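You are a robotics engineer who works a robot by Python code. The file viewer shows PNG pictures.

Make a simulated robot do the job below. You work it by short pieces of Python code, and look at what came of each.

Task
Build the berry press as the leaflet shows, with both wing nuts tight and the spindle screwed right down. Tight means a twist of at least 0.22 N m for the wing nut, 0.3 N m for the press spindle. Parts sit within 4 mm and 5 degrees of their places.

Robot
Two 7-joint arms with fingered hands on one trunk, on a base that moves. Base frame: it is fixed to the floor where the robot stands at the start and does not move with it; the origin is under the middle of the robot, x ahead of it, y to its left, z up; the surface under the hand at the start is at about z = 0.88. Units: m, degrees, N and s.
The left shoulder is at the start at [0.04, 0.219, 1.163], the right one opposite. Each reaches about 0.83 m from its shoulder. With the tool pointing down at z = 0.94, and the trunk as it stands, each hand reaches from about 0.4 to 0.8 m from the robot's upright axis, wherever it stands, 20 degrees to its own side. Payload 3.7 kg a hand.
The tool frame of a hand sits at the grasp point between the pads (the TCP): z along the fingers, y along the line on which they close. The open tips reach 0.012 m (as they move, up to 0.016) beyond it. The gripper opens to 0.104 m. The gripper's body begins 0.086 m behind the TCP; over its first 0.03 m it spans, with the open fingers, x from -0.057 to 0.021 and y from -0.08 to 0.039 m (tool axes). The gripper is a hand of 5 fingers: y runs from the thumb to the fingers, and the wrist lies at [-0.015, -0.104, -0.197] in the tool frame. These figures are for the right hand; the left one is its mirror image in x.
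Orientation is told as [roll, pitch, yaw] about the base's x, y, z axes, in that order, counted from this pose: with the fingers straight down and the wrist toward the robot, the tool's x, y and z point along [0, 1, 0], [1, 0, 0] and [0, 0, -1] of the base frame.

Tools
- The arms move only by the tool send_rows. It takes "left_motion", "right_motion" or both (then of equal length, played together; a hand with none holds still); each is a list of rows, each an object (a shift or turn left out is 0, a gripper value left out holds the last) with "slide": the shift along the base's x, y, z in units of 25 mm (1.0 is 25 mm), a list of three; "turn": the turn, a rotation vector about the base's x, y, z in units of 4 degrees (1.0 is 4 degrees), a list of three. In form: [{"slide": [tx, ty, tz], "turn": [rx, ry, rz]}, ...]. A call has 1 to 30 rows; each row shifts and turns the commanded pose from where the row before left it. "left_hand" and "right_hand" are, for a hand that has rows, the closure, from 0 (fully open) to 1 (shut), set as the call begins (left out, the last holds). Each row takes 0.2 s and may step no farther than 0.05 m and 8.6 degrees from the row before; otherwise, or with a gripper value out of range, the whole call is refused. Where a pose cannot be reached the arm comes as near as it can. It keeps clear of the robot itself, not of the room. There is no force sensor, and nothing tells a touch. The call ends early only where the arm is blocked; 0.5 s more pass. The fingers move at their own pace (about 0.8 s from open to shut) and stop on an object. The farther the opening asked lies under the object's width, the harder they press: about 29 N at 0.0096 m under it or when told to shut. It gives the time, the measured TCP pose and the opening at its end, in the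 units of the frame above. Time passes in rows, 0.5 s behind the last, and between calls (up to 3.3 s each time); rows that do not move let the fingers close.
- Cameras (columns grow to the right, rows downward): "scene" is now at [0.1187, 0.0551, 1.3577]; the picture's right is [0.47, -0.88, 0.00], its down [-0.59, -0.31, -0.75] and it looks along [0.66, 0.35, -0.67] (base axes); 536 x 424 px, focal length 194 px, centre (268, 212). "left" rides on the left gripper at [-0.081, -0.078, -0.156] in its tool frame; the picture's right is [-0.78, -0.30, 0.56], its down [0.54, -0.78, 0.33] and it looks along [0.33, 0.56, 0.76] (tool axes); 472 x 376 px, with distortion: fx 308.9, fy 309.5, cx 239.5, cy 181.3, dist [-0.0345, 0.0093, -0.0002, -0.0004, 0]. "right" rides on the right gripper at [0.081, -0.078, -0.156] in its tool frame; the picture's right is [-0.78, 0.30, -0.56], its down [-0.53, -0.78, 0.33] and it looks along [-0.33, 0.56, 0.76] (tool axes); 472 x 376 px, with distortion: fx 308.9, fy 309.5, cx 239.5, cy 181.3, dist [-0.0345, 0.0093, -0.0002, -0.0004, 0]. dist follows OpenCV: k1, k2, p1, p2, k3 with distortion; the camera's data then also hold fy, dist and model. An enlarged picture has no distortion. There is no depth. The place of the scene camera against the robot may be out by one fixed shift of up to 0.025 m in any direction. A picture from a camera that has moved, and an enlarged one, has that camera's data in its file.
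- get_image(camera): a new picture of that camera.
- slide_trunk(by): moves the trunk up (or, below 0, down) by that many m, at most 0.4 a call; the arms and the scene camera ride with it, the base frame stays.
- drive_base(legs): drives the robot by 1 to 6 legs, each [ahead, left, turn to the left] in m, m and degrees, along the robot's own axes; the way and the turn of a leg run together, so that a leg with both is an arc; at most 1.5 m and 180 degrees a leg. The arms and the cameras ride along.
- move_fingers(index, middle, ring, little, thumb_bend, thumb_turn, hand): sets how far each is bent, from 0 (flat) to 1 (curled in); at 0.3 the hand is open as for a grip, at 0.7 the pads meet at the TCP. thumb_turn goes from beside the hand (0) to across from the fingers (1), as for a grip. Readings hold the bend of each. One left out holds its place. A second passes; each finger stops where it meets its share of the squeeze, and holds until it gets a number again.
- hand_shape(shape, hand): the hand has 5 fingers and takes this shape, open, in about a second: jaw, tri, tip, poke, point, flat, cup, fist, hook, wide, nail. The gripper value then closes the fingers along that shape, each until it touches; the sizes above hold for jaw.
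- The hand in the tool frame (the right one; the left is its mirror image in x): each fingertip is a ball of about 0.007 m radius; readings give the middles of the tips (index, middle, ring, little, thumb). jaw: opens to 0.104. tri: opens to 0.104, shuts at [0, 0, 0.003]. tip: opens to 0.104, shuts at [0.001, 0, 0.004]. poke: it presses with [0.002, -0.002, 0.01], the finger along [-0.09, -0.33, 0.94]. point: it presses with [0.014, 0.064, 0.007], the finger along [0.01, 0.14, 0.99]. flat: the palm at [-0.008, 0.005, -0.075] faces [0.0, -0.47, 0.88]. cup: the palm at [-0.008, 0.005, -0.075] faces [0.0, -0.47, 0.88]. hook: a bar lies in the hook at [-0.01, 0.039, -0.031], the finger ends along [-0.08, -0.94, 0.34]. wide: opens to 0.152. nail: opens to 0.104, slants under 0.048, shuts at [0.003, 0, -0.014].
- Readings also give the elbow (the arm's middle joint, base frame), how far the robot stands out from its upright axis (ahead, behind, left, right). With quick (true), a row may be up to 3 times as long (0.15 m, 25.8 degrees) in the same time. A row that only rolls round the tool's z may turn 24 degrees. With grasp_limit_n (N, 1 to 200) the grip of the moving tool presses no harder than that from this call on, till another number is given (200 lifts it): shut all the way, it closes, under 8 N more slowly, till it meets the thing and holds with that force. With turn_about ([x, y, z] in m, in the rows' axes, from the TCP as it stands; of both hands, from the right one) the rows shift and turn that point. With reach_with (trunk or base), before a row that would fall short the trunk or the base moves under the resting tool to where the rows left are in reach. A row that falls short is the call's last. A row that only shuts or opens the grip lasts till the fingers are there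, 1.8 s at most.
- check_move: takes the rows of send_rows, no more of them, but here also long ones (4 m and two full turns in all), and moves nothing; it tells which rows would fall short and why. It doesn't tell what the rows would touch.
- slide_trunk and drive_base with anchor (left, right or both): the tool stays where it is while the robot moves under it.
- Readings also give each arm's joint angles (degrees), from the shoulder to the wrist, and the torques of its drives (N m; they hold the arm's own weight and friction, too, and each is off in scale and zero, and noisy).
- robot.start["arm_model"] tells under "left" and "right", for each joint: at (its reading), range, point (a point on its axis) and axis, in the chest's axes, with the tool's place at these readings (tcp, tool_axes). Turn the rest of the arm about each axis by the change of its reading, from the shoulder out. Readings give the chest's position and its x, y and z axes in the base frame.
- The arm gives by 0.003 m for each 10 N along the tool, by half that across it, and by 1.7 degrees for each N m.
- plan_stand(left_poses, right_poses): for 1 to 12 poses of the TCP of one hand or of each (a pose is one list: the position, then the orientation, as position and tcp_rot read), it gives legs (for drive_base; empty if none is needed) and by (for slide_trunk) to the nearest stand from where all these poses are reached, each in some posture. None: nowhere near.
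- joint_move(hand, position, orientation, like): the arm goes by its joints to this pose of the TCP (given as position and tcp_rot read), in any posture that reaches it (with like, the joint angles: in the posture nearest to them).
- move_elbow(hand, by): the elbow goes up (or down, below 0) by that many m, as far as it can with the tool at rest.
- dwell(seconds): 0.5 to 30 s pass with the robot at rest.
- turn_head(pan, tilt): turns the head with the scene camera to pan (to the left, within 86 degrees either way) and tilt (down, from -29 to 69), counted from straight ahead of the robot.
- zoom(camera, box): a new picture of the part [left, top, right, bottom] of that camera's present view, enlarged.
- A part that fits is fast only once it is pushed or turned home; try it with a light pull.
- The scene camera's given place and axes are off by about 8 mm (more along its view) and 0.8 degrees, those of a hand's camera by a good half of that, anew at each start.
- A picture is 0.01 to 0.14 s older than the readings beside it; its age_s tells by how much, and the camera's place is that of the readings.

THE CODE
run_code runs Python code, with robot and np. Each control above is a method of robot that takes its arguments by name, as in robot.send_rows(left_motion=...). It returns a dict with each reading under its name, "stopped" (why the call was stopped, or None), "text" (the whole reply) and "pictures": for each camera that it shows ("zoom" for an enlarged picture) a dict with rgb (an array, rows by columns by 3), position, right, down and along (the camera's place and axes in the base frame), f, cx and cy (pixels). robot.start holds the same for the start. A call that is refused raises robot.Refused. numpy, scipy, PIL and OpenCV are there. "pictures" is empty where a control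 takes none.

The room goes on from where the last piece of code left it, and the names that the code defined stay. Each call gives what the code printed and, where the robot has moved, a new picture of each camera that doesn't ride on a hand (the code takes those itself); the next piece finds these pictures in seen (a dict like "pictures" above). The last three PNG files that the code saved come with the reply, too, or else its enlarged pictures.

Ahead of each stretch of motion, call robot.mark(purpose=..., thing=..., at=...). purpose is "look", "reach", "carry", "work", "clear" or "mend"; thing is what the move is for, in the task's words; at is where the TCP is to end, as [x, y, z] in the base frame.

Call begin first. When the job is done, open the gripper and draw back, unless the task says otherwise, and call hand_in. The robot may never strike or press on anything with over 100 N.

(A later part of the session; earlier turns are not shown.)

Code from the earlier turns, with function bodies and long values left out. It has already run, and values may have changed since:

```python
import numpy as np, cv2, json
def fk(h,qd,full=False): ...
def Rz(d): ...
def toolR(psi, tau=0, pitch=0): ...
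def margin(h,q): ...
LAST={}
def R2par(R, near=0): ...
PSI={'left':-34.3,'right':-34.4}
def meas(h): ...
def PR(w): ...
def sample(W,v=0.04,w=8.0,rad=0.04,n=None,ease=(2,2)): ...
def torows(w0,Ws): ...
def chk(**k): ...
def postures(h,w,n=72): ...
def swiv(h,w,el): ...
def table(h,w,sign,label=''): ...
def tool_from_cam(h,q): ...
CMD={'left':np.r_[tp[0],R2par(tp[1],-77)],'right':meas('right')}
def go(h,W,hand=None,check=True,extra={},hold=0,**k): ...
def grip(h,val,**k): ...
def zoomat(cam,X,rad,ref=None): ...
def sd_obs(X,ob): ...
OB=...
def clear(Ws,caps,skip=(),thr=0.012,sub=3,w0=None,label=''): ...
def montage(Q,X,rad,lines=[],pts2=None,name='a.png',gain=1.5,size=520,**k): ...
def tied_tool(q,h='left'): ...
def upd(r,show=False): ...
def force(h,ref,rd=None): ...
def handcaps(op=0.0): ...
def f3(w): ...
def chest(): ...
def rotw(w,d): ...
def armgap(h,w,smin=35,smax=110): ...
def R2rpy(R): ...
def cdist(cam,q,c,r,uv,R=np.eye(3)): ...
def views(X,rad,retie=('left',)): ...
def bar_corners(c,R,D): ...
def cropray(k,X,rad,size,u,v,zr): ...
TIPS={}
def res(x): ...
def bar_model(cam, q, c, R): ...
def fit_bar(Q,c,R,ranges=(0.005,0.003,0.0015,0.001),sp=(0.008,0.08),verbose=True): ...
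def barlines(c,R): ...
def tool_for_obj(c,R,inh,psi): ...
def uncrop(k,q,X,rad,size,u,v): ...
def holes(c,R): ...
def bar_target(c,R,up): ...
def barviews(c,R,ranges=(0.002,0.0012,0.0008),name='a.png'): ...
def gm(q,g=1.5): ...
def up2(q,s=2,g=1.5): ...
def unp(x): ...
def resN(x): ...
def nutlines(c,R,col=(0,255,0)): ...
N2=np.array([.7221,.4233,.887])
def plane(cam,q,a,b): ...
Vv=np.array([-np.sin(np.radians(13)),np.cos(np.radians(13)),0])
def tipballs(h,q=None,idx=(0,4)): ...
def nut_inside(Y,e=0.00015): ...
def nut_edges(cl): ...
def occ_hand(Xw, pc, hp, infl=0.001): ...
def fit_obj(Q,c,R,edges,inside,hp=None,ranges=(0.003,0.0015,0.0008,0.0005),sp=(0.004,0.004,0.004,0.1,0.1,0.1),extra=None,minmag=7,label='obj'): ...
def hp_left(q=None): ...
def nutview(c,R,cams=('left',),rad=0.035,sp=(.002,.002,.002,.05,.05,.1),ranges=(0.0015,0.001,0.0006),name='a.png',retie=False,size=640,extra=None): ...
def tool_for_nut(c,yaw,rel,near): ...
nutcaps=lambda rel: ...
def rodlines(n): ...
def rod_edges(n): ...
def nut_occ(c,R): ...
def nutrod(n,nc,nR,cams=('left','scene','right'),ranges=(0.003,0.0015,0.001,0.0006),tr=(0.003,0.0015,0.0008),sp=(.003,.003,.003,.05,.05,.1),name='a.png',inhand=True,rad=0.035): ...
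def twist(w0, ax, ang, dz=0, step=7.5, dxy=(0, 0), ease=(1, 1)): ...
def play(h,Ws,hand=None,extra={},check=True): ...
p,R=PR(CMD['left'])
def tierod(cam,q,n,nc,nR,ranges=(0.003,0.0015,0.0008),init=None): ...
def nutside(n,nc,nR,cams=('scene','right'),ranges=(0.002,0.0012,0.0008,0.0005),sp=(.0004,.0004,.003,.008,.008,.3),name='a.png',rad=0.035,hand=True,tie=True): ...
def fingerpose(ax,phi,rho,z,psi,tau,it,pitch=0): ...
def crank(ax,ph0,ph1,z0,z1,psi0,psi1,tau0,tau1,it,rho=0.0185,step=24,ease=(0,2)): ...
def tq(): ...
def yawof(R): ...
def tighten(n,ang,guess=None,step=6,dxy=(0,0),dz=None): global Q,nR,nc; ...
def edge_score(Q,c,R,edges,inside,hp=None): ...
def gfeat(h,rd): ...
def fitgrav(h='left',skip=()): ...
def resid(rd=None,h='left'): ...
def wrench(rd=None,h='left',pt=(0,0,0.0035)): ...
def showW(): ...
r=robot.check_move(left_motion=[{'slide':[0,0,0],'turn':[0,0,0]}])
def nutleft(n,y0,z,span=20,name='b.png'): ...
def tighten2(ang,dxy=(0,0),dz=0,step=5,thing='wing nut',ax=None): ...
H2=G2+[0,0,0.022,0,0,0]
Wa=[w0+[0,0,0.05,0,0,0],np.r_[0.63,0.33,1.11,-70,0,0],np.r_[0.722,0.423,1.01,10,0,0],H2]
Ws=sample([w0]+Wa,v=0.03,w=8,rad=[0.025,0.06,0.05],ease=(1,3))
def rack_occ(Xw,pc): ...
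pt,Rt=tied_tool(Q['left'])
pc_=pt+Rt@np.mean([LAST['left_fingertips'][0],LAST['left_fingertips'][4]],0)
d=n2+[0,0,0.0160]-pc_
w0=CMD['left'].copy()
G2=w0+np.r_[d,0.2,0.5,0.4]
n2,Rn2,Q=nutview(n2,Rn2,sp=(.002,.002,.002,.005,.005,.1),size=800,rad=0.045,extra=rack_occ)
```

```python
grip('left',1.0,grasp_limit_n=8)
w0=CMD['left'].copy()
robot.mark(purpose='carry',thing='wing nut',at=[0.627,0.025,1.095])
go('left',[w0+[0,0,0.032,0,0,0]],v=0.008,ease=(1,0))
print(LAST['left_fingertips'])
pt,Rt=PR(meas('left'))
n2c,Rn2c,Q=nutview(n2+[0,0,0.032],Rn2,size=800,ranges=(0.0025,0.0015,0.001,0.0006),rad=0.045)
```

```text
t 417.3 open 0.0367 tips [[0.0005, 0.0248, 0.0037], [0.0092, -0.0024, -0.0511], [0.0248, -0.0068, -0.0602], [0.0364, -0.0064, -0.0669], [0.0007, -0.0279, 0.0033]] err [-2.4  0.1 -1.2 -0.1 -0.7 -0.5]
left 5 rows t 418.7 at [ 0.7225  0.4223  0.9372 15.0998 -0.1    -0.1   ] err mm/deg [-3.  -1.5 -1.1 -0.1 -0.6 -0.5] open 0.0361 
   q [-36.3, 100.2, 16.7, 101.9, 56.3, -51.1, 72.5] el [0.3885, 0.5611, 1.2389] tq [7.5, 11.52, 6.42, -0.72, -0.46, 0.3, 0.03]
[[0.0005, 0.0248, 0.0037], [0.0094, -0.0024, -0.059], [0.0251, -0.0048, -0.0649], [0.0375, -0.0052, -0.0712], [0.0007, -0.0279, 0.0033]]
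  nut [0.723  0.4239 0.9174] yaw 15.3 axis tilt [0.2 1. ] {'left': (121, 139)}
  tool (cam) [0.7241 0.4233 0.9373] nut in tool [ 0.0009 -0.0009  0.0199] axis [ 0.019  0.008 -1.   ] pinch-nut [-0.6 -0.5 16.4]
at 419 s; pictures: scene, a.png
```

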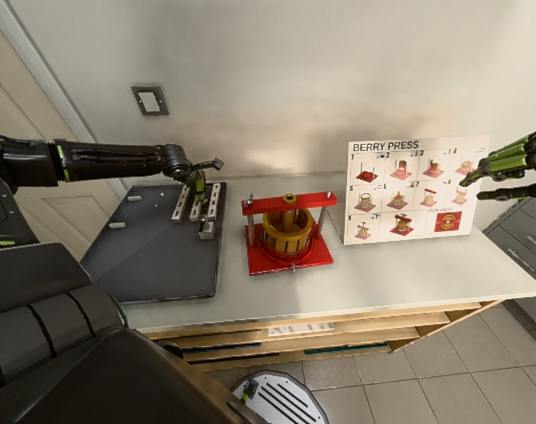

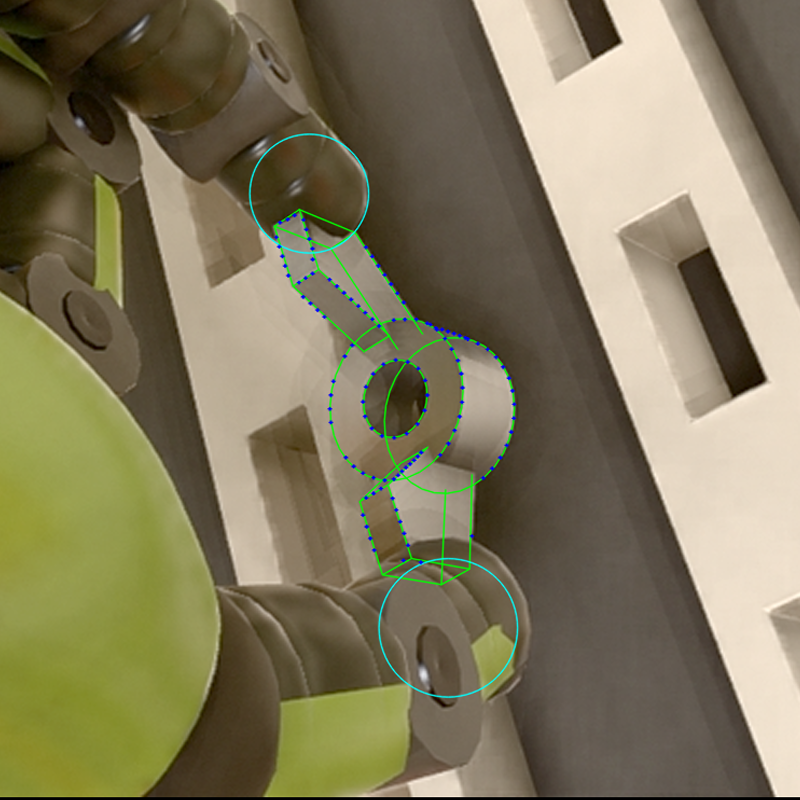

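```python
pt,Rt=tied_tool(Q['left']);NREL=(Rt.T@(n2c-pt),Rt.T@Rn2c)
YAW0=-30
wh=tool_for_nut(TIPS['R']+[0,0,.007],YAW0,NREL,YAW0);print(wh)
w0=CMD['left'].copy()
Wa=[np.r_[0.715,0.40,1.06,10,0,0],np.r_[0.655,0.24,1.155,-10,0,0],wh+[0,0.005,0.035,0,0,0],wh]
Ws=sample([w0]+Wa,v=0.035,w=7.5,rad=[0.06,0.06,0.03],ease=(2,3));print(len(Ws))
clear(Ws,handcaps(0.019)+nutcaps(NREL),w0=w0,thr=0.03,label='carry')
St=[tool_for_nut(TIPS['R']-[0,0,.008],y,NREL,y) for y in (-30,-60,-90,-120)]
clear(St,handcaps(0.019),thr=0.04,label='stroke')
print(chk(left_motion=torows(w0,list(Ws)+St+[St[2],St[1],St[0],St[0]+[0,0,0,35,0,0]]))[:700])
print(armgap('left',wh))
```

```text
[  0.6273   0.0233   1.1047 -30.1785  -1.0612   0.4715]
19
carry near (mm,row,part): {'rodR': (3.8, 19.0, 21.0), 'table': (26.4, 0.0, 21.0), 'rackB': (17.1, 0.0, 21.0), 'rackC': (15.8, 0.0, 21.0), 'bar': (15.6, 19.0, 21.0)}
stroke near (mm,row,part): {'postR': (36.1, 3.0, 2.0), 'rodR': (17.8, 3.0, 2.0), 'bar': (12.2, 0.3, 12.0)}
left hand would fall short: row 27 (row 27: joint 1, 2 at its end (1 is at the shoulder); short by 0.002 m and 14.0 degrees; another posture of the arm reaches the last pose; with reach_with the robot looks for a place from which the rows are in reach)
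left fingertips at the last pose, as now bent (base frame): [[0.649, 0.024, 1.084], [0.622, 0.029, 1.146], [0.617, 0.045, 1.154], [0.616, 0.056, 1.16], [0.597, 0.02, 1.085]]
(35, (-0.005, 'nutL', 42))
at 419 s; pictures: scene
```

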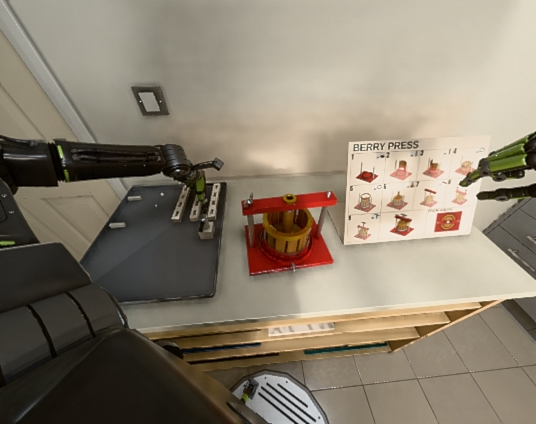

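```python
def simjoint(qa,qb,caps,n=25,label=''):
    c,Rc=chest();Ws=[];worst=(9,)
    for t in np.linspace(0,1,n):
        P_,T_,pts,axs=fk('left',qa+(qb-qa)*t,True);Ws.append(np.r_[c+Rc@P_,R2par(Rc@T_,Ws[-1][3] if Ws else 0)]);S,E,Wr=[c+Rc@pts[i] for i in (1,3,5)]
        Y=np.vstack([np.linspace(S,E,8),np.linspace(E,Wr,12)])
        for nm,ob in OB.items():
            d=(sd_obs(Y,ob)-.06).min()
            if d<worst[0]: worst=(round(float(d),3),nm,round(float(t),2))
    Ws=np.array(Ws);print(label,'zmin %.3f'%Ws[:,2].min(),'tilt max',np.round(np.abs(Ws[:,4:]).max(0)),'arm',worst);clear(Ws,caps,thr=0.06,sub=1);return Ws
def pick(w,sw,branch):
    q,el=postures('left',w,360);s=swiv('left',w,el);m=margin('left',q);k=np.where((q[:,5]<0)&((q[:,1]>=90)==(branch==2))&(m>0))[0];j=k[np.argmin(np.abs(s[k]-sw)-0.01*m[k])];return q[j],s[j],m[j]
A=np.r_[0.715,0.41,1.12,10,0,0];table('left',A,-1,'A')
qa,s,m=pick(A,108,2);print(np.round(qa),s,m)
for B in (np.r_[0.66,0.22,1.18,-10,0,0],np.r_[0.63,0.04,1.17,-30,0,0]):
    table('left',B,-1,'B')
    for sw in (85,100):
        qb,s,m=pick(B,sw,1);print(np.round(qb),round(s),round(m));Ws=simjoint(qa,qb,handcaps(0.019)+nutcaps(NREL))
        print(np.round(Ws[::4],2))
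```

```text
A                .   .   2  10  19  30   .   .   .   .   .   .   . |   .   .   .   .   .   .  41  35  24  13   2   .   .
[ -2. 114.   2. 101.  86. -60.  51.] 108.4068920465757 32.782756119091744
B                .   .   .   .   8  20  32  13   .   .   .   .   . |   .   .   .   .   .   .  19  26  17   6   .   .   .
[122.  66. -95. 110.  80. -87.  55.] 85 28
 zmin 1.076 tilt max [17. 10.] arm (0.184, 'nutL', 0.71)
 near (mm,row,part): {}
[[  0.71   0.41   1.12   9.92   0.03   0.06]
 [  0.69   0.44   1.1   15.28   6.68  -3.18]
 [  0.68   0.41   1.08  15.43  12.7   -7.27]
 [  0.68   0.36   1.08  10.75  16.33  -9.61]
 [  0.68   0.3    1.09   2.74  15.96  -8.75]
 [  0.67   0.24   1.13  -5.47  10.4   -5.18]
 [  0.66   0.22   1.18 -10.08  -0.     0.03]]
[ 148.   62. -127.  110.   88.  -75.   56.] 100 20
 zmin 1.060 tilt max [23. 12.] arm (0.162, 'nutL', 0.67)
 near (mm,row,part): {'bar': (58.3, 17.0, 12.0), 'nutL': (46.0, 18.0, 12.0)}
[[  0.71   0.41   1.12   9.92   0.03   0.06]
 [  0.69   0.43   1.09  15.94   9.49  -4.16]
 [  0.68   0.39   1.07  15.16  17.89  -9.34]
 [  0.68   0.32   1.06   8.22  22.47 -11.6 ]
 [  0.67   0.25   1.09  -1.93  20.89  -9.7 ]
 [  0.66   0.21   1.13  -9.7   12.52  -5.46]
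 [  0.66   0.22   1.18 -10.08  -0.     0.03]]
B                .   .   .   0  10  21  33  40  24   9   .   .   . |   .   .   .   .   .   .   .   8   3   .   .   .   .
[106.  42. -79. 104.  77. -86.  54.] 85 29
 zmin 1.047 tilt max [23. 13.] arm (0.123, 'nutL', 0.71)
 near (mm,row,part): {'rodR': (57.3, 22.0, 21.0), 'ring': (57.6, 16.0, 21.0), 'stem': (60.0, 18.0, 12.0), 'bar': (38.1, 18.0, 12.0), 'bush': (35.3, 19.0, 12.0), 'nutL': (56.9, 16.0, 11.0)}
[[  0.71   0.41   1.12   9.92   0.03   0.06]
 [  0.7    0.42   1.09  14.56   9.32  -4.8 ]
 [  0.69   0.37   1.05  13.04  17.24 -10.11]
 [  0.69   0.28   1.05   5.34  22.13 -12.54]
 [  0.68   0.18   1.07  -7.16  21.88 -10.51]
 [  0.66   0.1    1.12 -20.55  14.53  -5.56]
 [  0.63   0.04   1.17 -30.08  -0.03  -0.02]]
[121.  42. -99. 104.  85. -74.  56.] 100 40
 zmin 1.046 tilt max [28. 13.] arm (0.123, 'nutL', 0.67)
 near (mm,row,part): {'rodR': (48.2, 21.0, 21.0), 'S17': (58.1, 15.0, 21.0), 'S47': (58.1, 15.0, 21.0), 'ring': (53.2, 15.0, 21.0), 'stem': (54.3, 17.0, 12.0), 'bar': (32.7, 17.0, 12.0), 'bush': (30.1, 17.0, 12.0), 'nutL': (57.5, 15.0, 11.0)}
[[  0.71   0.41   1.12   9.92   0.03   0.06]
 [  0.7    0.42   1.08  14.94  11.54  -5.15]
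 [  0.7    0.36   1.05  12.97  21.33 -10.85]
 [  0.69   0.26   1.05   3.99  27.12 -12.97]
 [  0.68   0.15   1.08  -9.97  26.2  -10.13]
 [  0.65   0.08   1.13 -23.19  16.78  -5.05]
 [  0.63   0.04   1.17 -30.08  -0.03  -0.02]]
at 419 s; pictures: none, as the robot has not moved
```

```python
A=np.r_[0.712,0.40,1.15,10,0,0];B=np.r_[0.64,0.12,1.185,-22,0,0]
robot.mark(purpose='carry',thing='wing nut',at=f3(wh))
go('left',[A],v=0.045,w=7.5,ease=(1,1))
qb,s,m=pick(B,88,1);print(np.round(qb),s,m)
Ws=simjoint(np.array(LAST['left_joint angles']),qb,handcaps(0.019)+nutcaps(NREL))
```

```text
left 6 rows t 420.4 at [ 0.709   0.3996  1.1485  9.8969 -0.9    -0.2   ] err mm/deg [-3.  -0.4 -1.5 -0.1 -0.9 -0.2] open 0.0361 
   q [-11.8, 104.9, 27.1, 100.7, 79.2, -77.7, 49.3] el [0.3689, 0.5594, 1.2832] tq [6.98, 13.16, 6.3, -1.3, -0.49, 0.59, 0.01]
[117.  53. -89. 108.  82. -85.  55.] 88.21384957407828 29.76866723880127
 zmin 1.088 tilt max [20. 10.] arm (0.162, 'nutL', 0.71)
 near (mm,row,part): {'nutL': (53.2, 16.0, 12.0)}
at 420 s; pictures: scene
```

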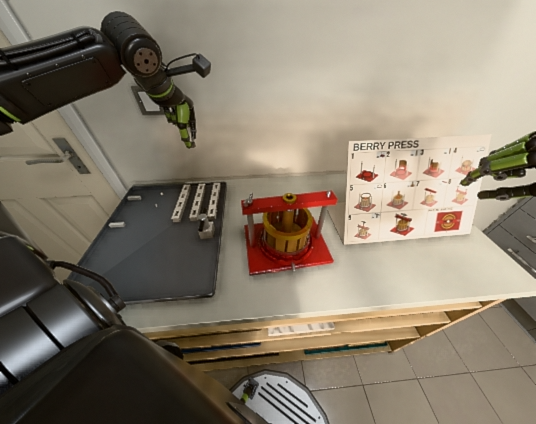

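```python
robot.mark(purpose='carry',thing='wing nut',at=f3(wh))
r=upd(robot.joint_move(hand='left',position=[float(x) for x in B[:3]],orientation=R2rpy(toolR(*B[3:])),like=[float(x) for x in qb]))
CMD['left']=B.copy();PSI['left']=B[3];print(r.get('stopped'),LAST['clock'],np.round(meas('left'),4),LAST['left_joint angles'],LAST['left_opening'],LAST['chest position'],LAST['right_position'])
p,R=PR(meas('left'))
n2d,Rn2d,Q=nutview(p+R@NREL[0],R@NREL[1],size=700,ranges=(0.0025,0.0015,0.001,0.0006),rad=0.045)
```

```text
Traceback (most recent call last):
  File "code253", line 2, in <module>
    r=upd(robot.joint_move(hand='left',position=[float(x) for x in B[:3]],orientation=R2rpy(toolR(*B[3:])),like=[float(x) for x in qb]))
          ~~~~~~~~~~~~~~~~^^^^^^^^^^^^^^^^^^^^^^^^^^^^^^^^^^^^^^^^^^^^^^^^^^^^^^^^^^^^^^^^^^^^^^^^^^^^^^^^^^^^^^^^^^^^^^^^^^^^^^^^^^^^^
Refused: it found no way there; nothing moved
at 420 s; pictures: scene
```

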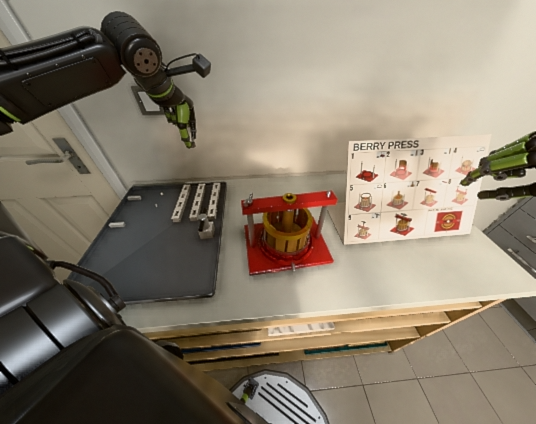

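```python
qa=np.array(LAST['left_joint angles'])
for B in (np.r_[0.64,0.12,1.185,-22,0,0],np.r_[0.645,0.16,1.20,-18,0,0],np.r_[0.66,0.22,1.19,-12,0,0]):
    for sw in (66,75,85):
        qb,s,m=pick(B,sw,1);print(B[:3],np.round(qb),round(s),round(m),end=' ');Ws=simjoint(qa,qb,handcaps(0.019)+nutcaps(NREL))
```

```text
[0.64  0.12  1.185] [  91.   48.  -55.  108.   70. -103.   51.] 66 12  zmin 1.085 tilt max [15. 11.] arm (0.144, 'nutL', 0.88)
 near (mm,row,part): {'nutL': (52.8, 18.0, 12.0)}
[0.64  0.12  1.185] [101.  51. -68. 108.  75. -96.  53.] 75 19  zmin 1.088 tilt max [17. 10.] arm (0.157, 'nutL', 0.83)
 near (mm,row,part): {'nutL': (54.0, 18.0, 12.0)}
[0.64  0.12  1.185] [113.  53. -84. 108.  81. -88.  55.] 85 27  zmin 1.089 tilt max [19. 10.] arm (0.162, 'nutL', 0.71)
 near (mm,row,part): {'nutL': (53.3, 17.0, 12.0)}
[0.645 0.16  1.2  ] [  94.   53.  -55.  108.   72. -104.   50.] 66 11  zmin 1.100 tilt max [14. 10.] arm (0.169, 'nutL', 0.88)
 near (mm,row,part): {}
[0.645 0.16  1.2  ] [105.  56. -69. 108.  77. -97.  52.] 75 18  zmin 1.101 tilt max [16. 10.] arm (0.18, 'nutL', 0.79)
 near (mm,row,part): {}
[0.645 0.16  1.2  ] [119.  58. -87. 108.  83. -89.  53.] 85 26  zmin 1.100 tilt max [18. 10.] arm (0.183, 'nutL', 0.75)
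 near (mm,row,part): {}
[0.66 0.22 1.19] [  92.   62.  -55.  109.   72. -103.   48.] 66 12  zmin 1.111 tilt max [11.  8.] arm (0.193, 'nutL', 0.92)
 near (mm,row,part): {}
[0.66 0.22 1.19] [107.  65. -73. 109.  77. -95.  50.] 75 20  zmin 1.110 tilt max [12.  8.] arm (0.199, 'nutL', 0.79)
 near (mm,row,part): {}
[0.66 0.22 1.19] [125.  66. -96. 109.  83. -87.  52.] 85 28  zmin 1.104 tilt max [15.  8.] arm (0.197, 'nutL', 0.75)
 near (mm,row,part): {}
at 420 s; pictures: none, as the robot has not moved
```

```python
B=np.r_[0.66,0.22,1.19,-12,0,0];qb,s,m=pick(B,78,1)
robot.mark(purpose='carry',thing='wing nut',at=f3(wh))
r=upd(robot.joint_move(hand='left',position=[float(x) for x in B[:3]],orientation=R2rpy(toolR(*B[3:])),like=[float(x) for x in qb]))
CMD['left']=B.copy();PSI['left']=B[3];print(r.get('stopped'),LAST['clock'],np.round(meas('left'),4),LAST['left_joint angles'],LAST['left_opening'],LAST['chest position'],LAST['right_position'])
p,R=PR(meas('left'))
n2d,Rn2d,Q=nutview(p+R@NREL[0],R@NREL[1],size=700,ranges=(0.0025,0.0015,0.001,0.0006),rad=0.045)
```

```text
Traceback (most recent call last):
  File "code255", line 3, in <module>
    r=upd(robot.joint_move(hand='left',position=[float(x) for x in B[:3]],orientation=R2rpy(toolR(*B[3:])),like=[float(x) for x in qb]))
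          ~~~~~~~~~~~~~~~~^^^^^^^^^^^^^^^^^^^^^^^^^^^^^^^^^^^^^^^^^^^^^^^^^^^^^^^^^^^^^^^^^^^^^^^^^^^^^^^^^^^^^^^^^^^^^^^^^^^^^^^^^^^^^
Refused: it found no way there; nothing moved
at 420 s; pictures: scene
```

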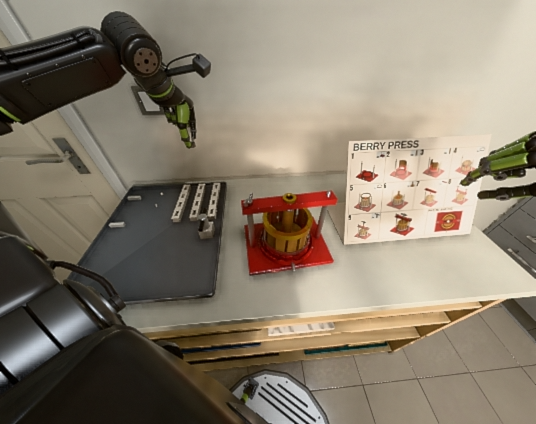

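```python
def listp(w,sws=range(40,130,8)):
    q,el=postures('left',w,720);s=swiv('left',w,el);m=margin('left',q)
    for a in sws:
        k=np.where((np.abs(s-a)<0.3)&(q[:,5]<0))[0];print(a,[np.round(q[j]).astype(int).tolist() for j in k[:2]],np.round(el[k[0]],3) if len(k) else '')
listp(CMD['left']);print(swiv('left',CMD['left'],np.array([LAST['left_elbow']])))
```

```text
40 [[52, 62, -4, 100, 45, -112, 30]] [0.449 0.498 1.121]
48 [[54, 68, -11, 100, 52, -107, 35]] [0.436 0.518 1.141]
56 [[59, 73, -21, 100, 58, -102, 39]] [0.423 0.534 1.164]
64 [[70, 78, -38, 100, 63, -97, 42]] [0.41  0.546 1.189]
72 [[99, 82, -71, 100, 68, -91, 44]] [0.397 0.554 1.215]
80 [[139, 81, -117, 100, 73, -85, 46], [-41, 99, 63, 100, 73, -85, 46]] [0.385 0.559 1.243]
88 [[163, 77, -146, 100, 78, -79, 48], [-17, 103, 34, 100, 78, -79, 48]] [0.374 0.559 1.272]
96 [[-7, 108, 19, 100, 82, -73, 49]] [0.364 0.555 1.3  ]
104 [[-3, 114, 10, 100, 87, -66, 50]] [0.355 0.547 1.329]
112 [[-1, 120, 3, 100, 92, -60, 50]] [0.348 0.536 1.356]
120 [[-1, 125, -3, 100, 97, -54, 49]] [0.343 0.52  1.382]
128 [[-2, 131, -7, 100, 103, -47, 48]] [0.339 0.501 1.406]
[91.0916]
at 420 s; pictures: none, as the robot has not moved
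```

```python
robot.mark(purpose='carry',thing='wing nut',at=f3(wh))
for B,sw in ((np.r_[0.675,0.28,1.19,-5,0,0],76),(np.r_[0.69,0.33,1.18,2,0,0],72),(np.r_[0.705,0.38,1.17,8,0,0],70)):
    qb,s,m=pick(B,sw,1);print(B[:3],np.round(qb),round(s),round(m),end=' ');Ws=simjoint(qa,qb,handcaps(0.019)+nutcaps(NREL))
    try:
        r=upd(robot.joint_move(hand='left',position=[float(x) for x in B[:3]],orientation=R2rpy(toolR(*B[3:])),like=[float(x) for x in qb]))
    except robot.Refused as e:
        print('refused',e);continue
    CMD['left']=B.copy();PSI['left']=B[3];print(r.get('stopped'),LAST['clock'],np.round(meas('left'),4),LAST['left_joint angles'],LAST['left_opening'],LAST['chest position'],LAST['right_position'])
    p,R=PR(meas('left'))
    n2d,Rn2d,Q=nutview(p+R@NREL[0],R@NREL[1],size=700,ranges=(0.0025,0.0015,0.001,0.0006),rad=0.045);break
```

```text
[0.675 0.28  1.19 ] [116.  72. -84. 107.  78. -93.  48.] 76 22  zmin 1.116 tilt max [11.  7.] arm (0.219, 'nutL', 0.79)
 near (mm,row,part): {}
refused it found no way there; nothing moved
[0.69 0.33 1.18] [107.  76. -75. 104.  73. -95.  47.] 72 20  zmin 1.122 tilt max [7. 5.] arm (0.232, 'nutL', 0.83)
 near (mm,row,part): {}
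None 425.1 [ 0.6902  0.3301  1.1796  1.8003  0.1    -0.2   ] [79.8, 71.3, -41.9, 104.8, 65.7, -104.0, 44.0] 0.0361 [0.106, 0.1015, 1.2029] [0.5412, -0.1964, 1.1715]
  nut [0.6911 0.3322 1.1604] yaw 1.4 axis tilt [0.6 1.6] {'left': (122, 137)}
  tool (cam) [0.6919 0.331  1.1805] nut in tool [ 0.0013 -0.0008  0.02  ] axis [ 0.023  0.01  -1.   ] pinch-nut [-1.1 -0.5 16.1]
at 425 s; pictures: scene, a.png
```

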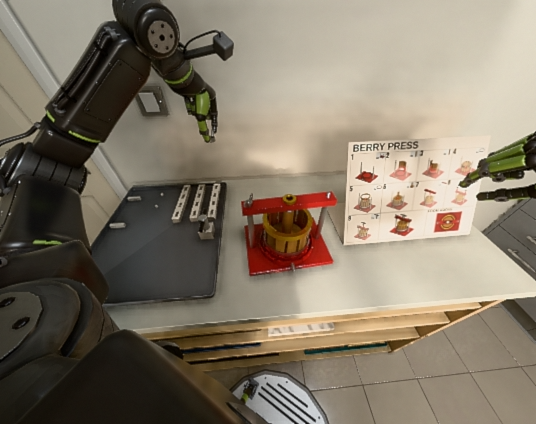

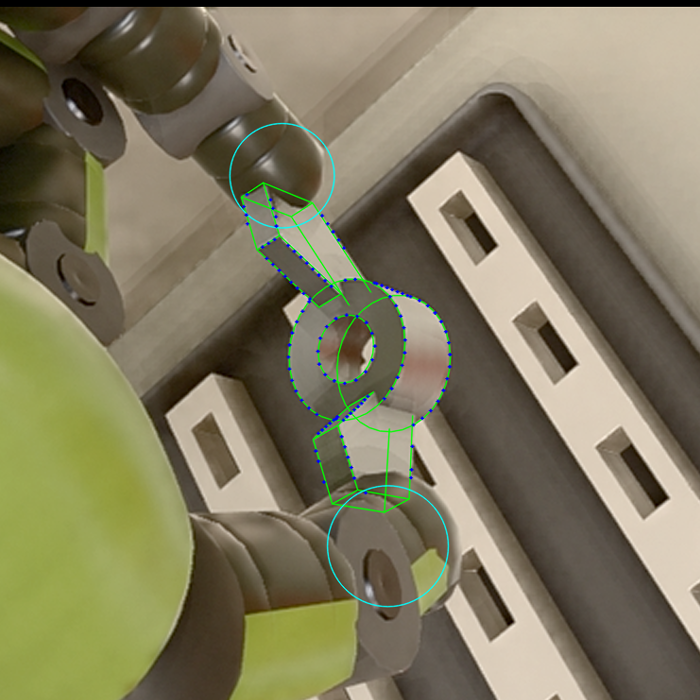

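```python
print(swiv('left',CMD['left'],np.array([LAST['left_elbow']])))
for psi in (5,-30,-75,-120):
    w=wh+[0,0,-0.025,psi+30,0,0];print(psi,[(a,armgap('left',w,a-3,a+3)) for a in (50,60,70,85)])
w0=CMD['left'].copy()
Wa=[wh+[0,0.02,0.05,3,0,0],wh]
Ws=sample([w0]+Wa,v=0.035,w=7.5,rad=0.035,ease=(2,3));print(len(Ws))
clear(Ws,handcaps(0.019)+nutcaps(NREL),w0=w0,thr=0.03,label='carry')
print(chk(left_motion=torows(w0,list(Ws)+St+[St[2],St[1],St[0],St[0]+[0,0,0,35,0,0]]))[:700])
```

```text
[61.3348]
5 [(50, None), (60, None), (70, None), (85, (8, (0.09, 'nutL', 84)))]
-30 [(50, (10, (0.001, 'nutL', 47))), (60, (16, (0.028, 'nutL', 57))), (70, (23, (0.056, 'nutL', 67))), (85, (34, (0.099, 'nutL', 82)))]
-75 [(50, (25, (0.028, 'nutL', 49))), (60, (32, (0.055, 'nutL', 59))), (70, (40, (0.079, 'nutL', 69))), (85, (44, (0.112, 'nutL', 84)))]
-120 [(50, (15, (0.025, 'nutL', 50))), (60, (21, (0.049, 'nutL', 60))), (70, (27, (0.073, 'nutL', 70))), (85, (35, (0.106, 'nutL', 85)))]
13
carry near (mm,row,part): {'rodR': (3.8, 13.0, 21.0), 'bar': (15.6, 13.0, 21.0)}
every row is in reach
left fingertips at the last pose, as now bent (base frame): [[0.652, 0.025, 1.086], [0.624, 0.031, 1.148], [0.621, 0.046, 1.156], [0.619, 0.058, 1.161], [0.601, 0.022, 1.087]]
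at 425 s; pictures: scene
```

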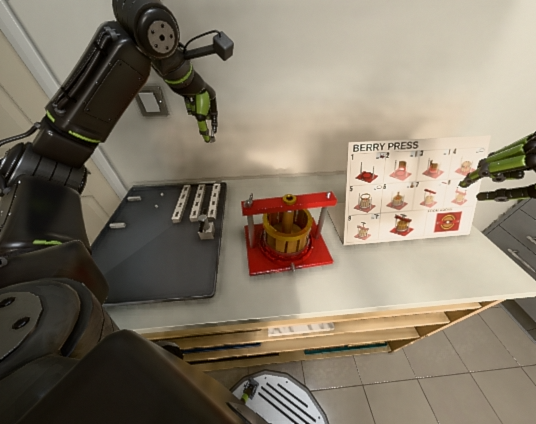

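```python
pt,Rt=tied_tool(Q['left']);NREL=(Rt.T@(n2d-pt),Rt.T@Rn2d)
wh=tool_for_nut(TIPS['R']+[0,0,.007],YAW0,NREL,YAW0)
Wa=[wh+[0,0.02,0.05,3,0,0],wh]
robot.mark(purpose='carry',thing='wing nut',at=f3(wh))
go('left',Wa,v=0.035,w=7.5,rad=0.035,ease=(2,3));print('swivel',swiv('left',CMD['left'],np.array([LAST['left_elbow']])))
p,R=PR(meas('left'));nc,nR=p+R@NREL[0]+[0.002,0.001,0],R@NREL[1]
def nutrod(n,nc,nR,cams=('left','scene','right'),ranges=(0.003,0.0015,0.001,0.0006),sp=(.003,.003,.003,.05,.05,.1),name='a.png',rad=0.035):
    Q={k:zoomat(k,TIPS[n],0.04) for k in cams};PT={}
    for k in cams:
        if k=='left':
            init=(CMD['left'][:3]-tool_from_cam('left',Q[k])[0]);PT[k]=tierod(k,Q[k],n,nc,nR,ranges=(0.004,0.002,0.001,0.0007),init=init)
        else: PT[k]=tierod(k,Q[k],n,nc,nR,ranges=(0.003,0.0015,0.0008))
    print()
    p,R=tied_tool(Q['left']);nc,nR=p+R@NREL[0],R@NREL[1]
    nc,nR,P2=fit_obj(Q,nc,nR,nut_edges,nut_inside,hp_left(Q.get('left')),ranges=ranges,sp=sp,label='nut')
    print('  nut bottom - rod tip (mm)',np.round((nc-TIPS[n])*1e3,2))
    print('  in tool',np.round(R.T@(nc-p)*1e3,1),'axis',np.round(R.T@nR[:,2],3),'tool-CMD',np.round((p-CMD['left'][:3])*1e3,1))
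    montage(Q,TIPS[n],rad,lines=nutlines(nc,nR)+rodlines(n),pts2={k:PT[k]+P2.get(k,[]) for k in cams},size=640,name=name);return nc,nR,Q
nc,nR,Q=nutrod('R',nc,nR)
```

```text
left 13 rows t 428.8 at [  0.6261   0.0245   1.1041 -29.6843  -1.4999   0.6002] err mm/deg [-0.9  1.6 -0.7 -0.2 -0.2  0. ] open 0.0361 
   q [82.4, 36.3, -61.4, 109.2, 57.7, -95.9, 54.2] el [0.5315, 0.3532, 1.1826] tq [13.85, 1.0, 6.02, 0.78, -0.61, 0.54, 0.0]
swivel [70.6746]
  tie left [ 1.6  1.2 -1.6] 63;  tie scene [-0.2 -0.4  0.5] 46;  tie right [ 4.8 -3.5  0.8] 65;
  nut [0.6293 0.0263 1.0858] yaw -29.5 axis tilt [-0.3 -0.7] {'left': (105, 144), 'scene': (24, 66), 'right': (102, 147)}
  nut bottom - rod tip (mm) [1.96 1.54 8.01]
  in tool [ 0.  -1.9 17.4] axis [ 0.014  0.014 -1.   ] tool-CMD [ 3.5  2.1 -1.6]
at 429 s; pictures: scene, a.png
```

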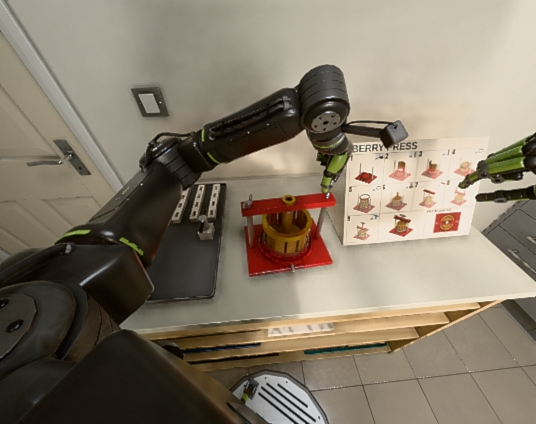

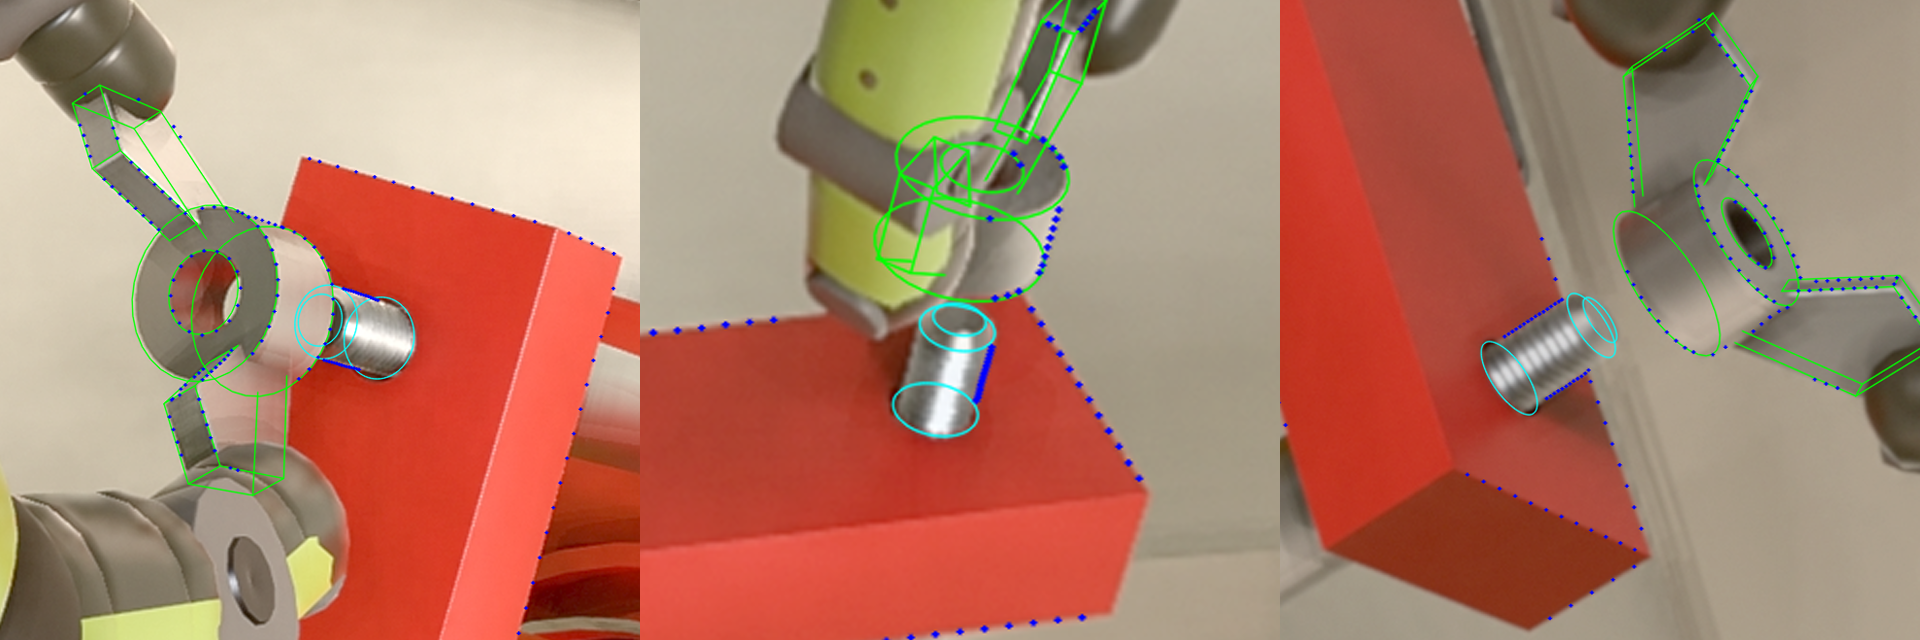

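```python
w0=CMD['left'].copy();w2=w0+[-0.002,-0.0016,-0.006,0,0,0]
robot.mark(purpose='carry',thing='wing nut',at=f3(w2+[0,0,-0.01,0,0,0]))
go('left',[w2],v=0.003,ease=(0,1));showW()
nc,nR,Q=nutrod('R',nc+[-0.002,-0.0016,-0.006],nR)
```

```text
left 3 rows t 429.9 at [  0.6245   0.0221   1.0988 -29.6869  -1.4999   0.5002] err mm/deg [-0.5  0.8  0.  -0.2 -0.2 -0.1] open 0.0361 
   q [81.8, 36.1, -61.8, 109.6, 57.0, -95.7, 54.7] el [0.5337, 0.3519, 1.1773] tq [14.61, 1.36, 6.35, 1.05, -0.56, 0.37, 0.05]
resid [ 1.03  0.84  0.21  0.55  0.13 -0.08  0.  ] F [-1.4  1.1  1.7] Mz 0.01 +- 0.06
  tie left [ 1.3  0.7 -1.9] 38;  tie scene [-0.2 -0.4  0.4] 36;  tie right [ 4.7 -3.4  0.9] 62;
  nut [0.6277 0.0238 1.0798] yaw -29.7 axis tilt [-0.2 -0.1] {'left': (117, 143), 'scene': (36, 63), 'right': (100, 144)}
  nut bottom - rod tip (mm) [ 0.32 -0.9   2.07]
  in tool [ 0.3 -1.4 18.3] axis [ 0.024  0.011 -1.   ] tool-CMD [ 3.3  1.3 -0.7]
at 430 s; pictures: scene, a.png
```

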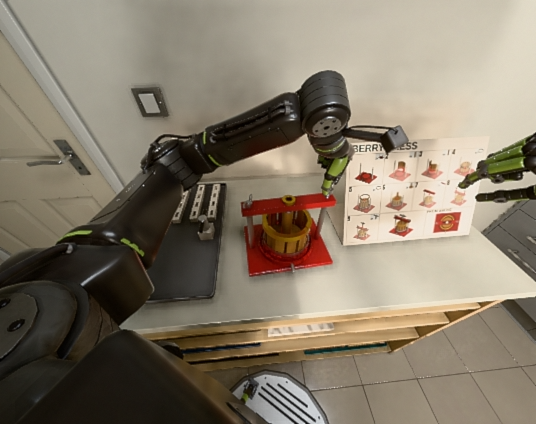

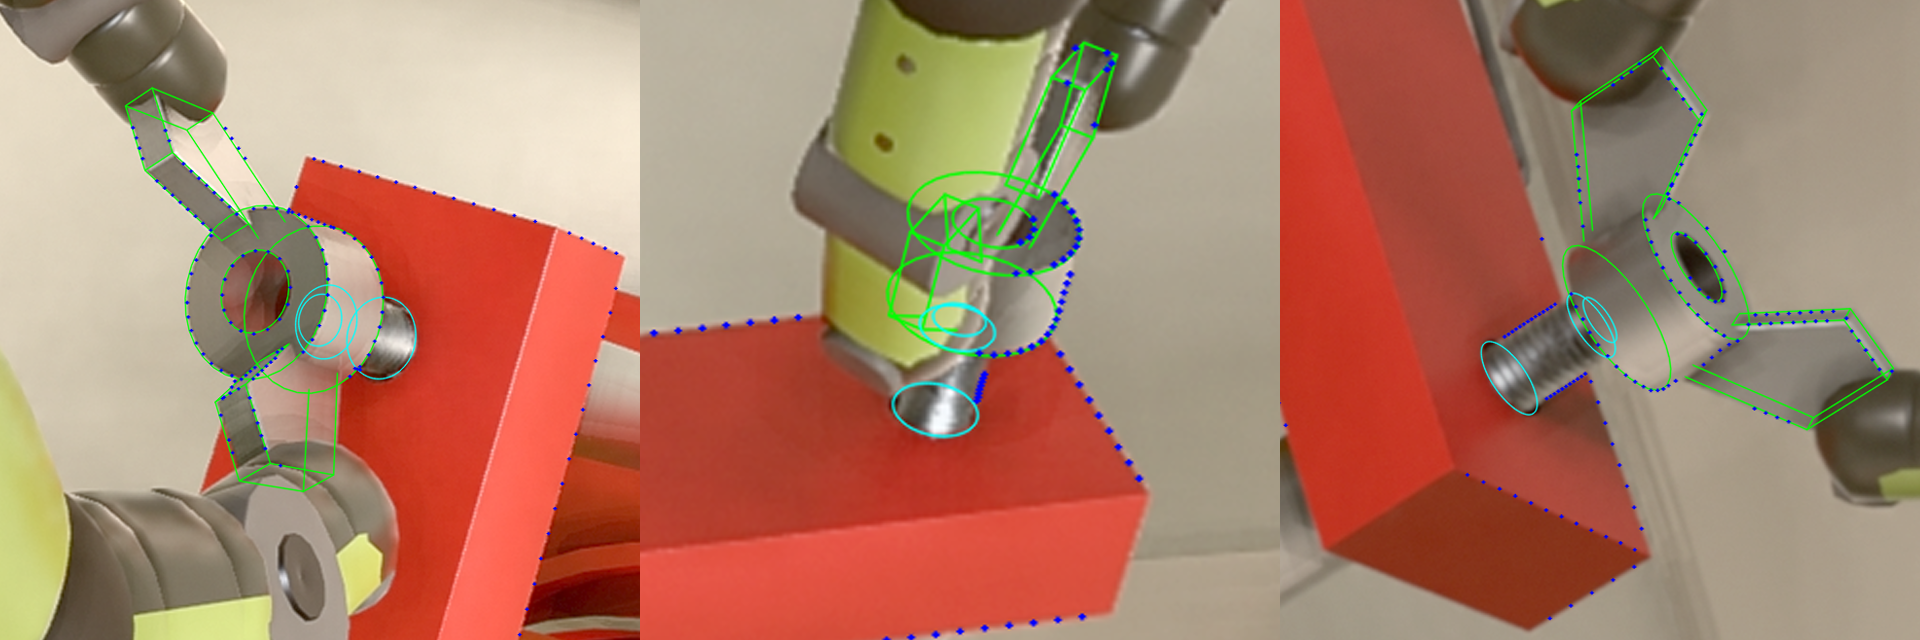

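```python
ref=dict(LAST);w0=CMD['left'].copy();w1=w0+[-0.0003,0.0007,-0.001,0,0,0];w2=w1+[0,0,-0.0055,0,0,0]
robot.mark(purpose='carry',thing='wing nut',at=f3(w2+[0,0,-0.005,0,0,0]))
go('left',[w1,w2],v=0.0016,rad=0.0005,ease=(0,0));print('F',np.round(force('left',ref),1),LAST['left_fingertips'])
nc,nR,Q=nutside('R',np.r_[nc[:2],nc[2]-0.0065],nR,sp=(.001,.001,.003,.03,.03,.3))
```

```text
left 5 rows t 430.9 at [  0.6253   0.0215   1.0928 -29.6843  -1.4999   0.6002] err mm/deg [ 0.6 -0.5  0.5 -0.2 -0.2  0. ] open 0.0361 
   q [81.8, 36.7, -63.1, 110.1, 57.0, -94.6, 55.4] el [0.5331, 0.3531, 1.1764] tq [14.04, 1.49, 5.78, 0.77, -0.78, 0.52, 0.06]
F [ 1.9 -1.2 -1.8] [[-0.0001, 0.0234, 0.0043], [0.0094, -0.0024, -0.059], [0.0242, -0.0043, -0.0653], [0.0375, -0.0052, -0.0712], [-0.0003, -0.0266, 0.0034]]
  tie scene [-0.2 -0.6  0.4] 29;  tie right [ 4.7 -3.4  0.9] 37;
  nut [0.6272 0.0243 1.0747] yaw -28.0 axis tilt [-0.3 -0.1] {'scene': (28, 36), 'right': (119, 150)}
  nut bottom - rod tip (mm) [-0.19 -0.46 -3.03]
at 431 s; pictures: scene, a.png
```

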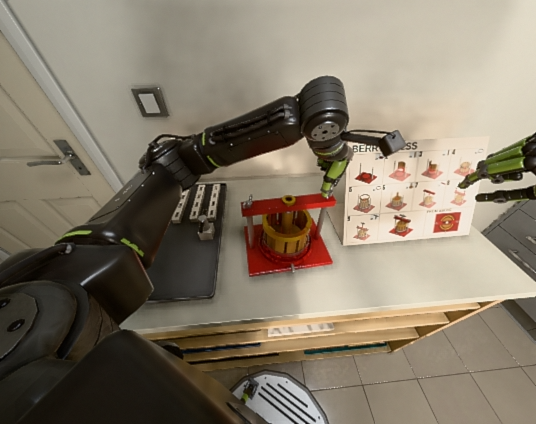

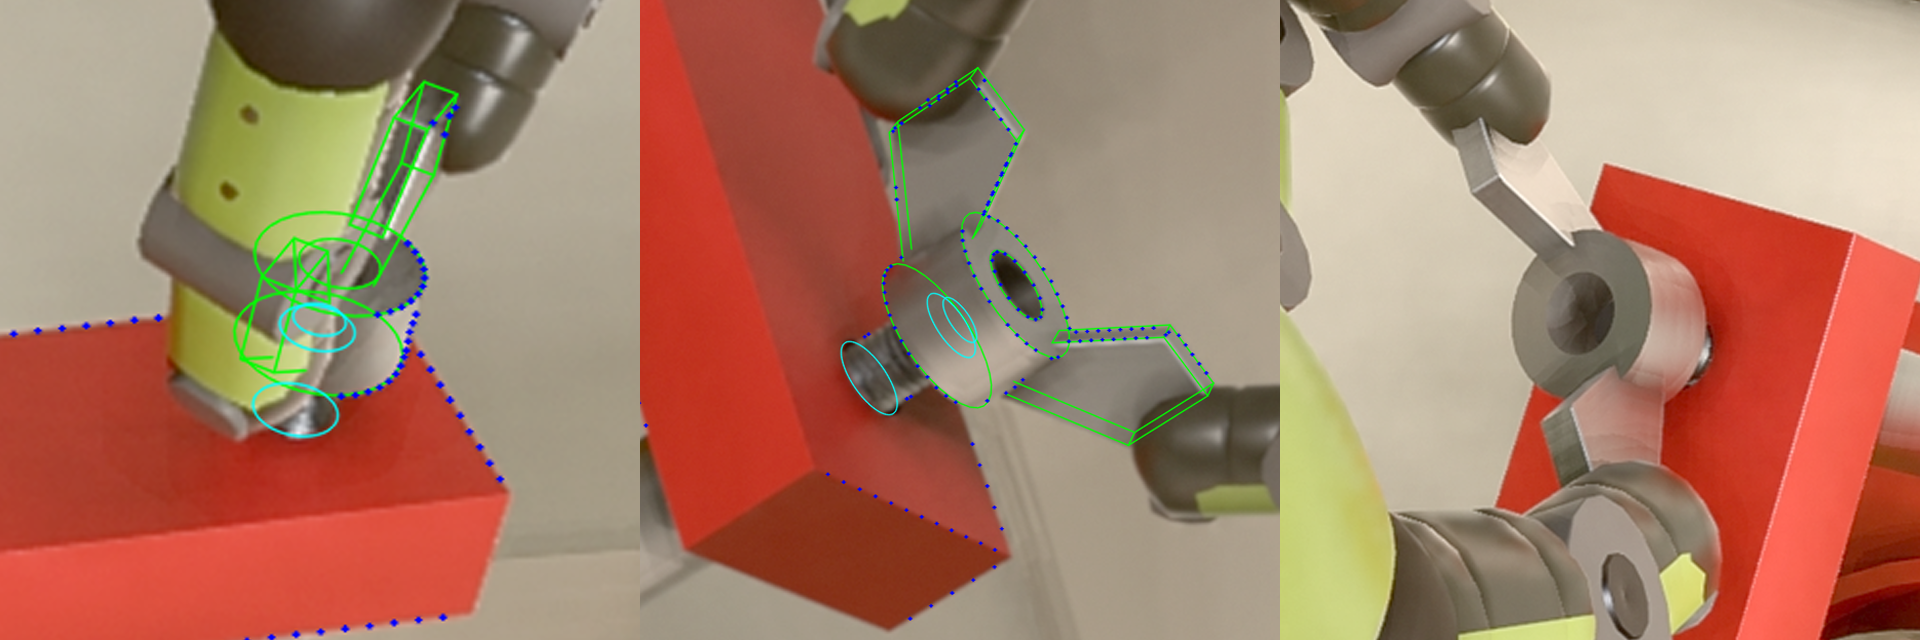

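```python
w0=CMD['left'].copy();w2=w0+[-0.0005,0.0004,-0.0035,0,0,0]
robot.mark(purpose='work',thing='wing nut',at=f3(w2))
go('left',[w2],v=0.0013,ease=(0,0));print('F',np.round(force('left',ref),1),LAST['left_fingertips'])
nc,nR,Q=nutside('R',np.r_[nc[:2],nc[2]-0.003],nR,sp=(.001,.001,.003,.03,.03,.3),ranges=(0.003,0.002,0.0012,0.0008,0.0005))
```

```text
left 3 rows t 431.9 at [  0.6253   0.0223   1.0876 -29.4777  -1.5998   0.8003] err mm/deg [ 1.1 -0.1 -1.2  0.  -0.3  0.2] open 0.0352 
   q [81.3, 36.9, -63.3, 110.5, 56.5, -94.3, 55.7] el [0.5325, 0.3551, 1.1748] tq [14.27, 0.4, 6.36, 0.85, -0.51, 0.43, 0.05]
F [-0.  -0.6 -0.5] [[-0.0002, 0.0249, 0.004], [0.0094, -0.0024, -0.059], [0.0242, -0.0043, -0.0653], [0.0375, -0.0052, -0.0712], [-0.0003, -0.0266, 0.0034]]
  tie scene [-0.5 -0.7  0.2] 30;  tie right [ 4.4 -3.1  1. ] 34;
  nut [0.6266 0.0244 1.0703] yaw -29.6 axis tilt [-0.1  0.2] {'scene': (24, 44), 'right': (129, 152)}
  nut bottom - rod tip (mm) [-0.72 -0.33 -7.44]
at 432 s; pictures: scene, a.png
```

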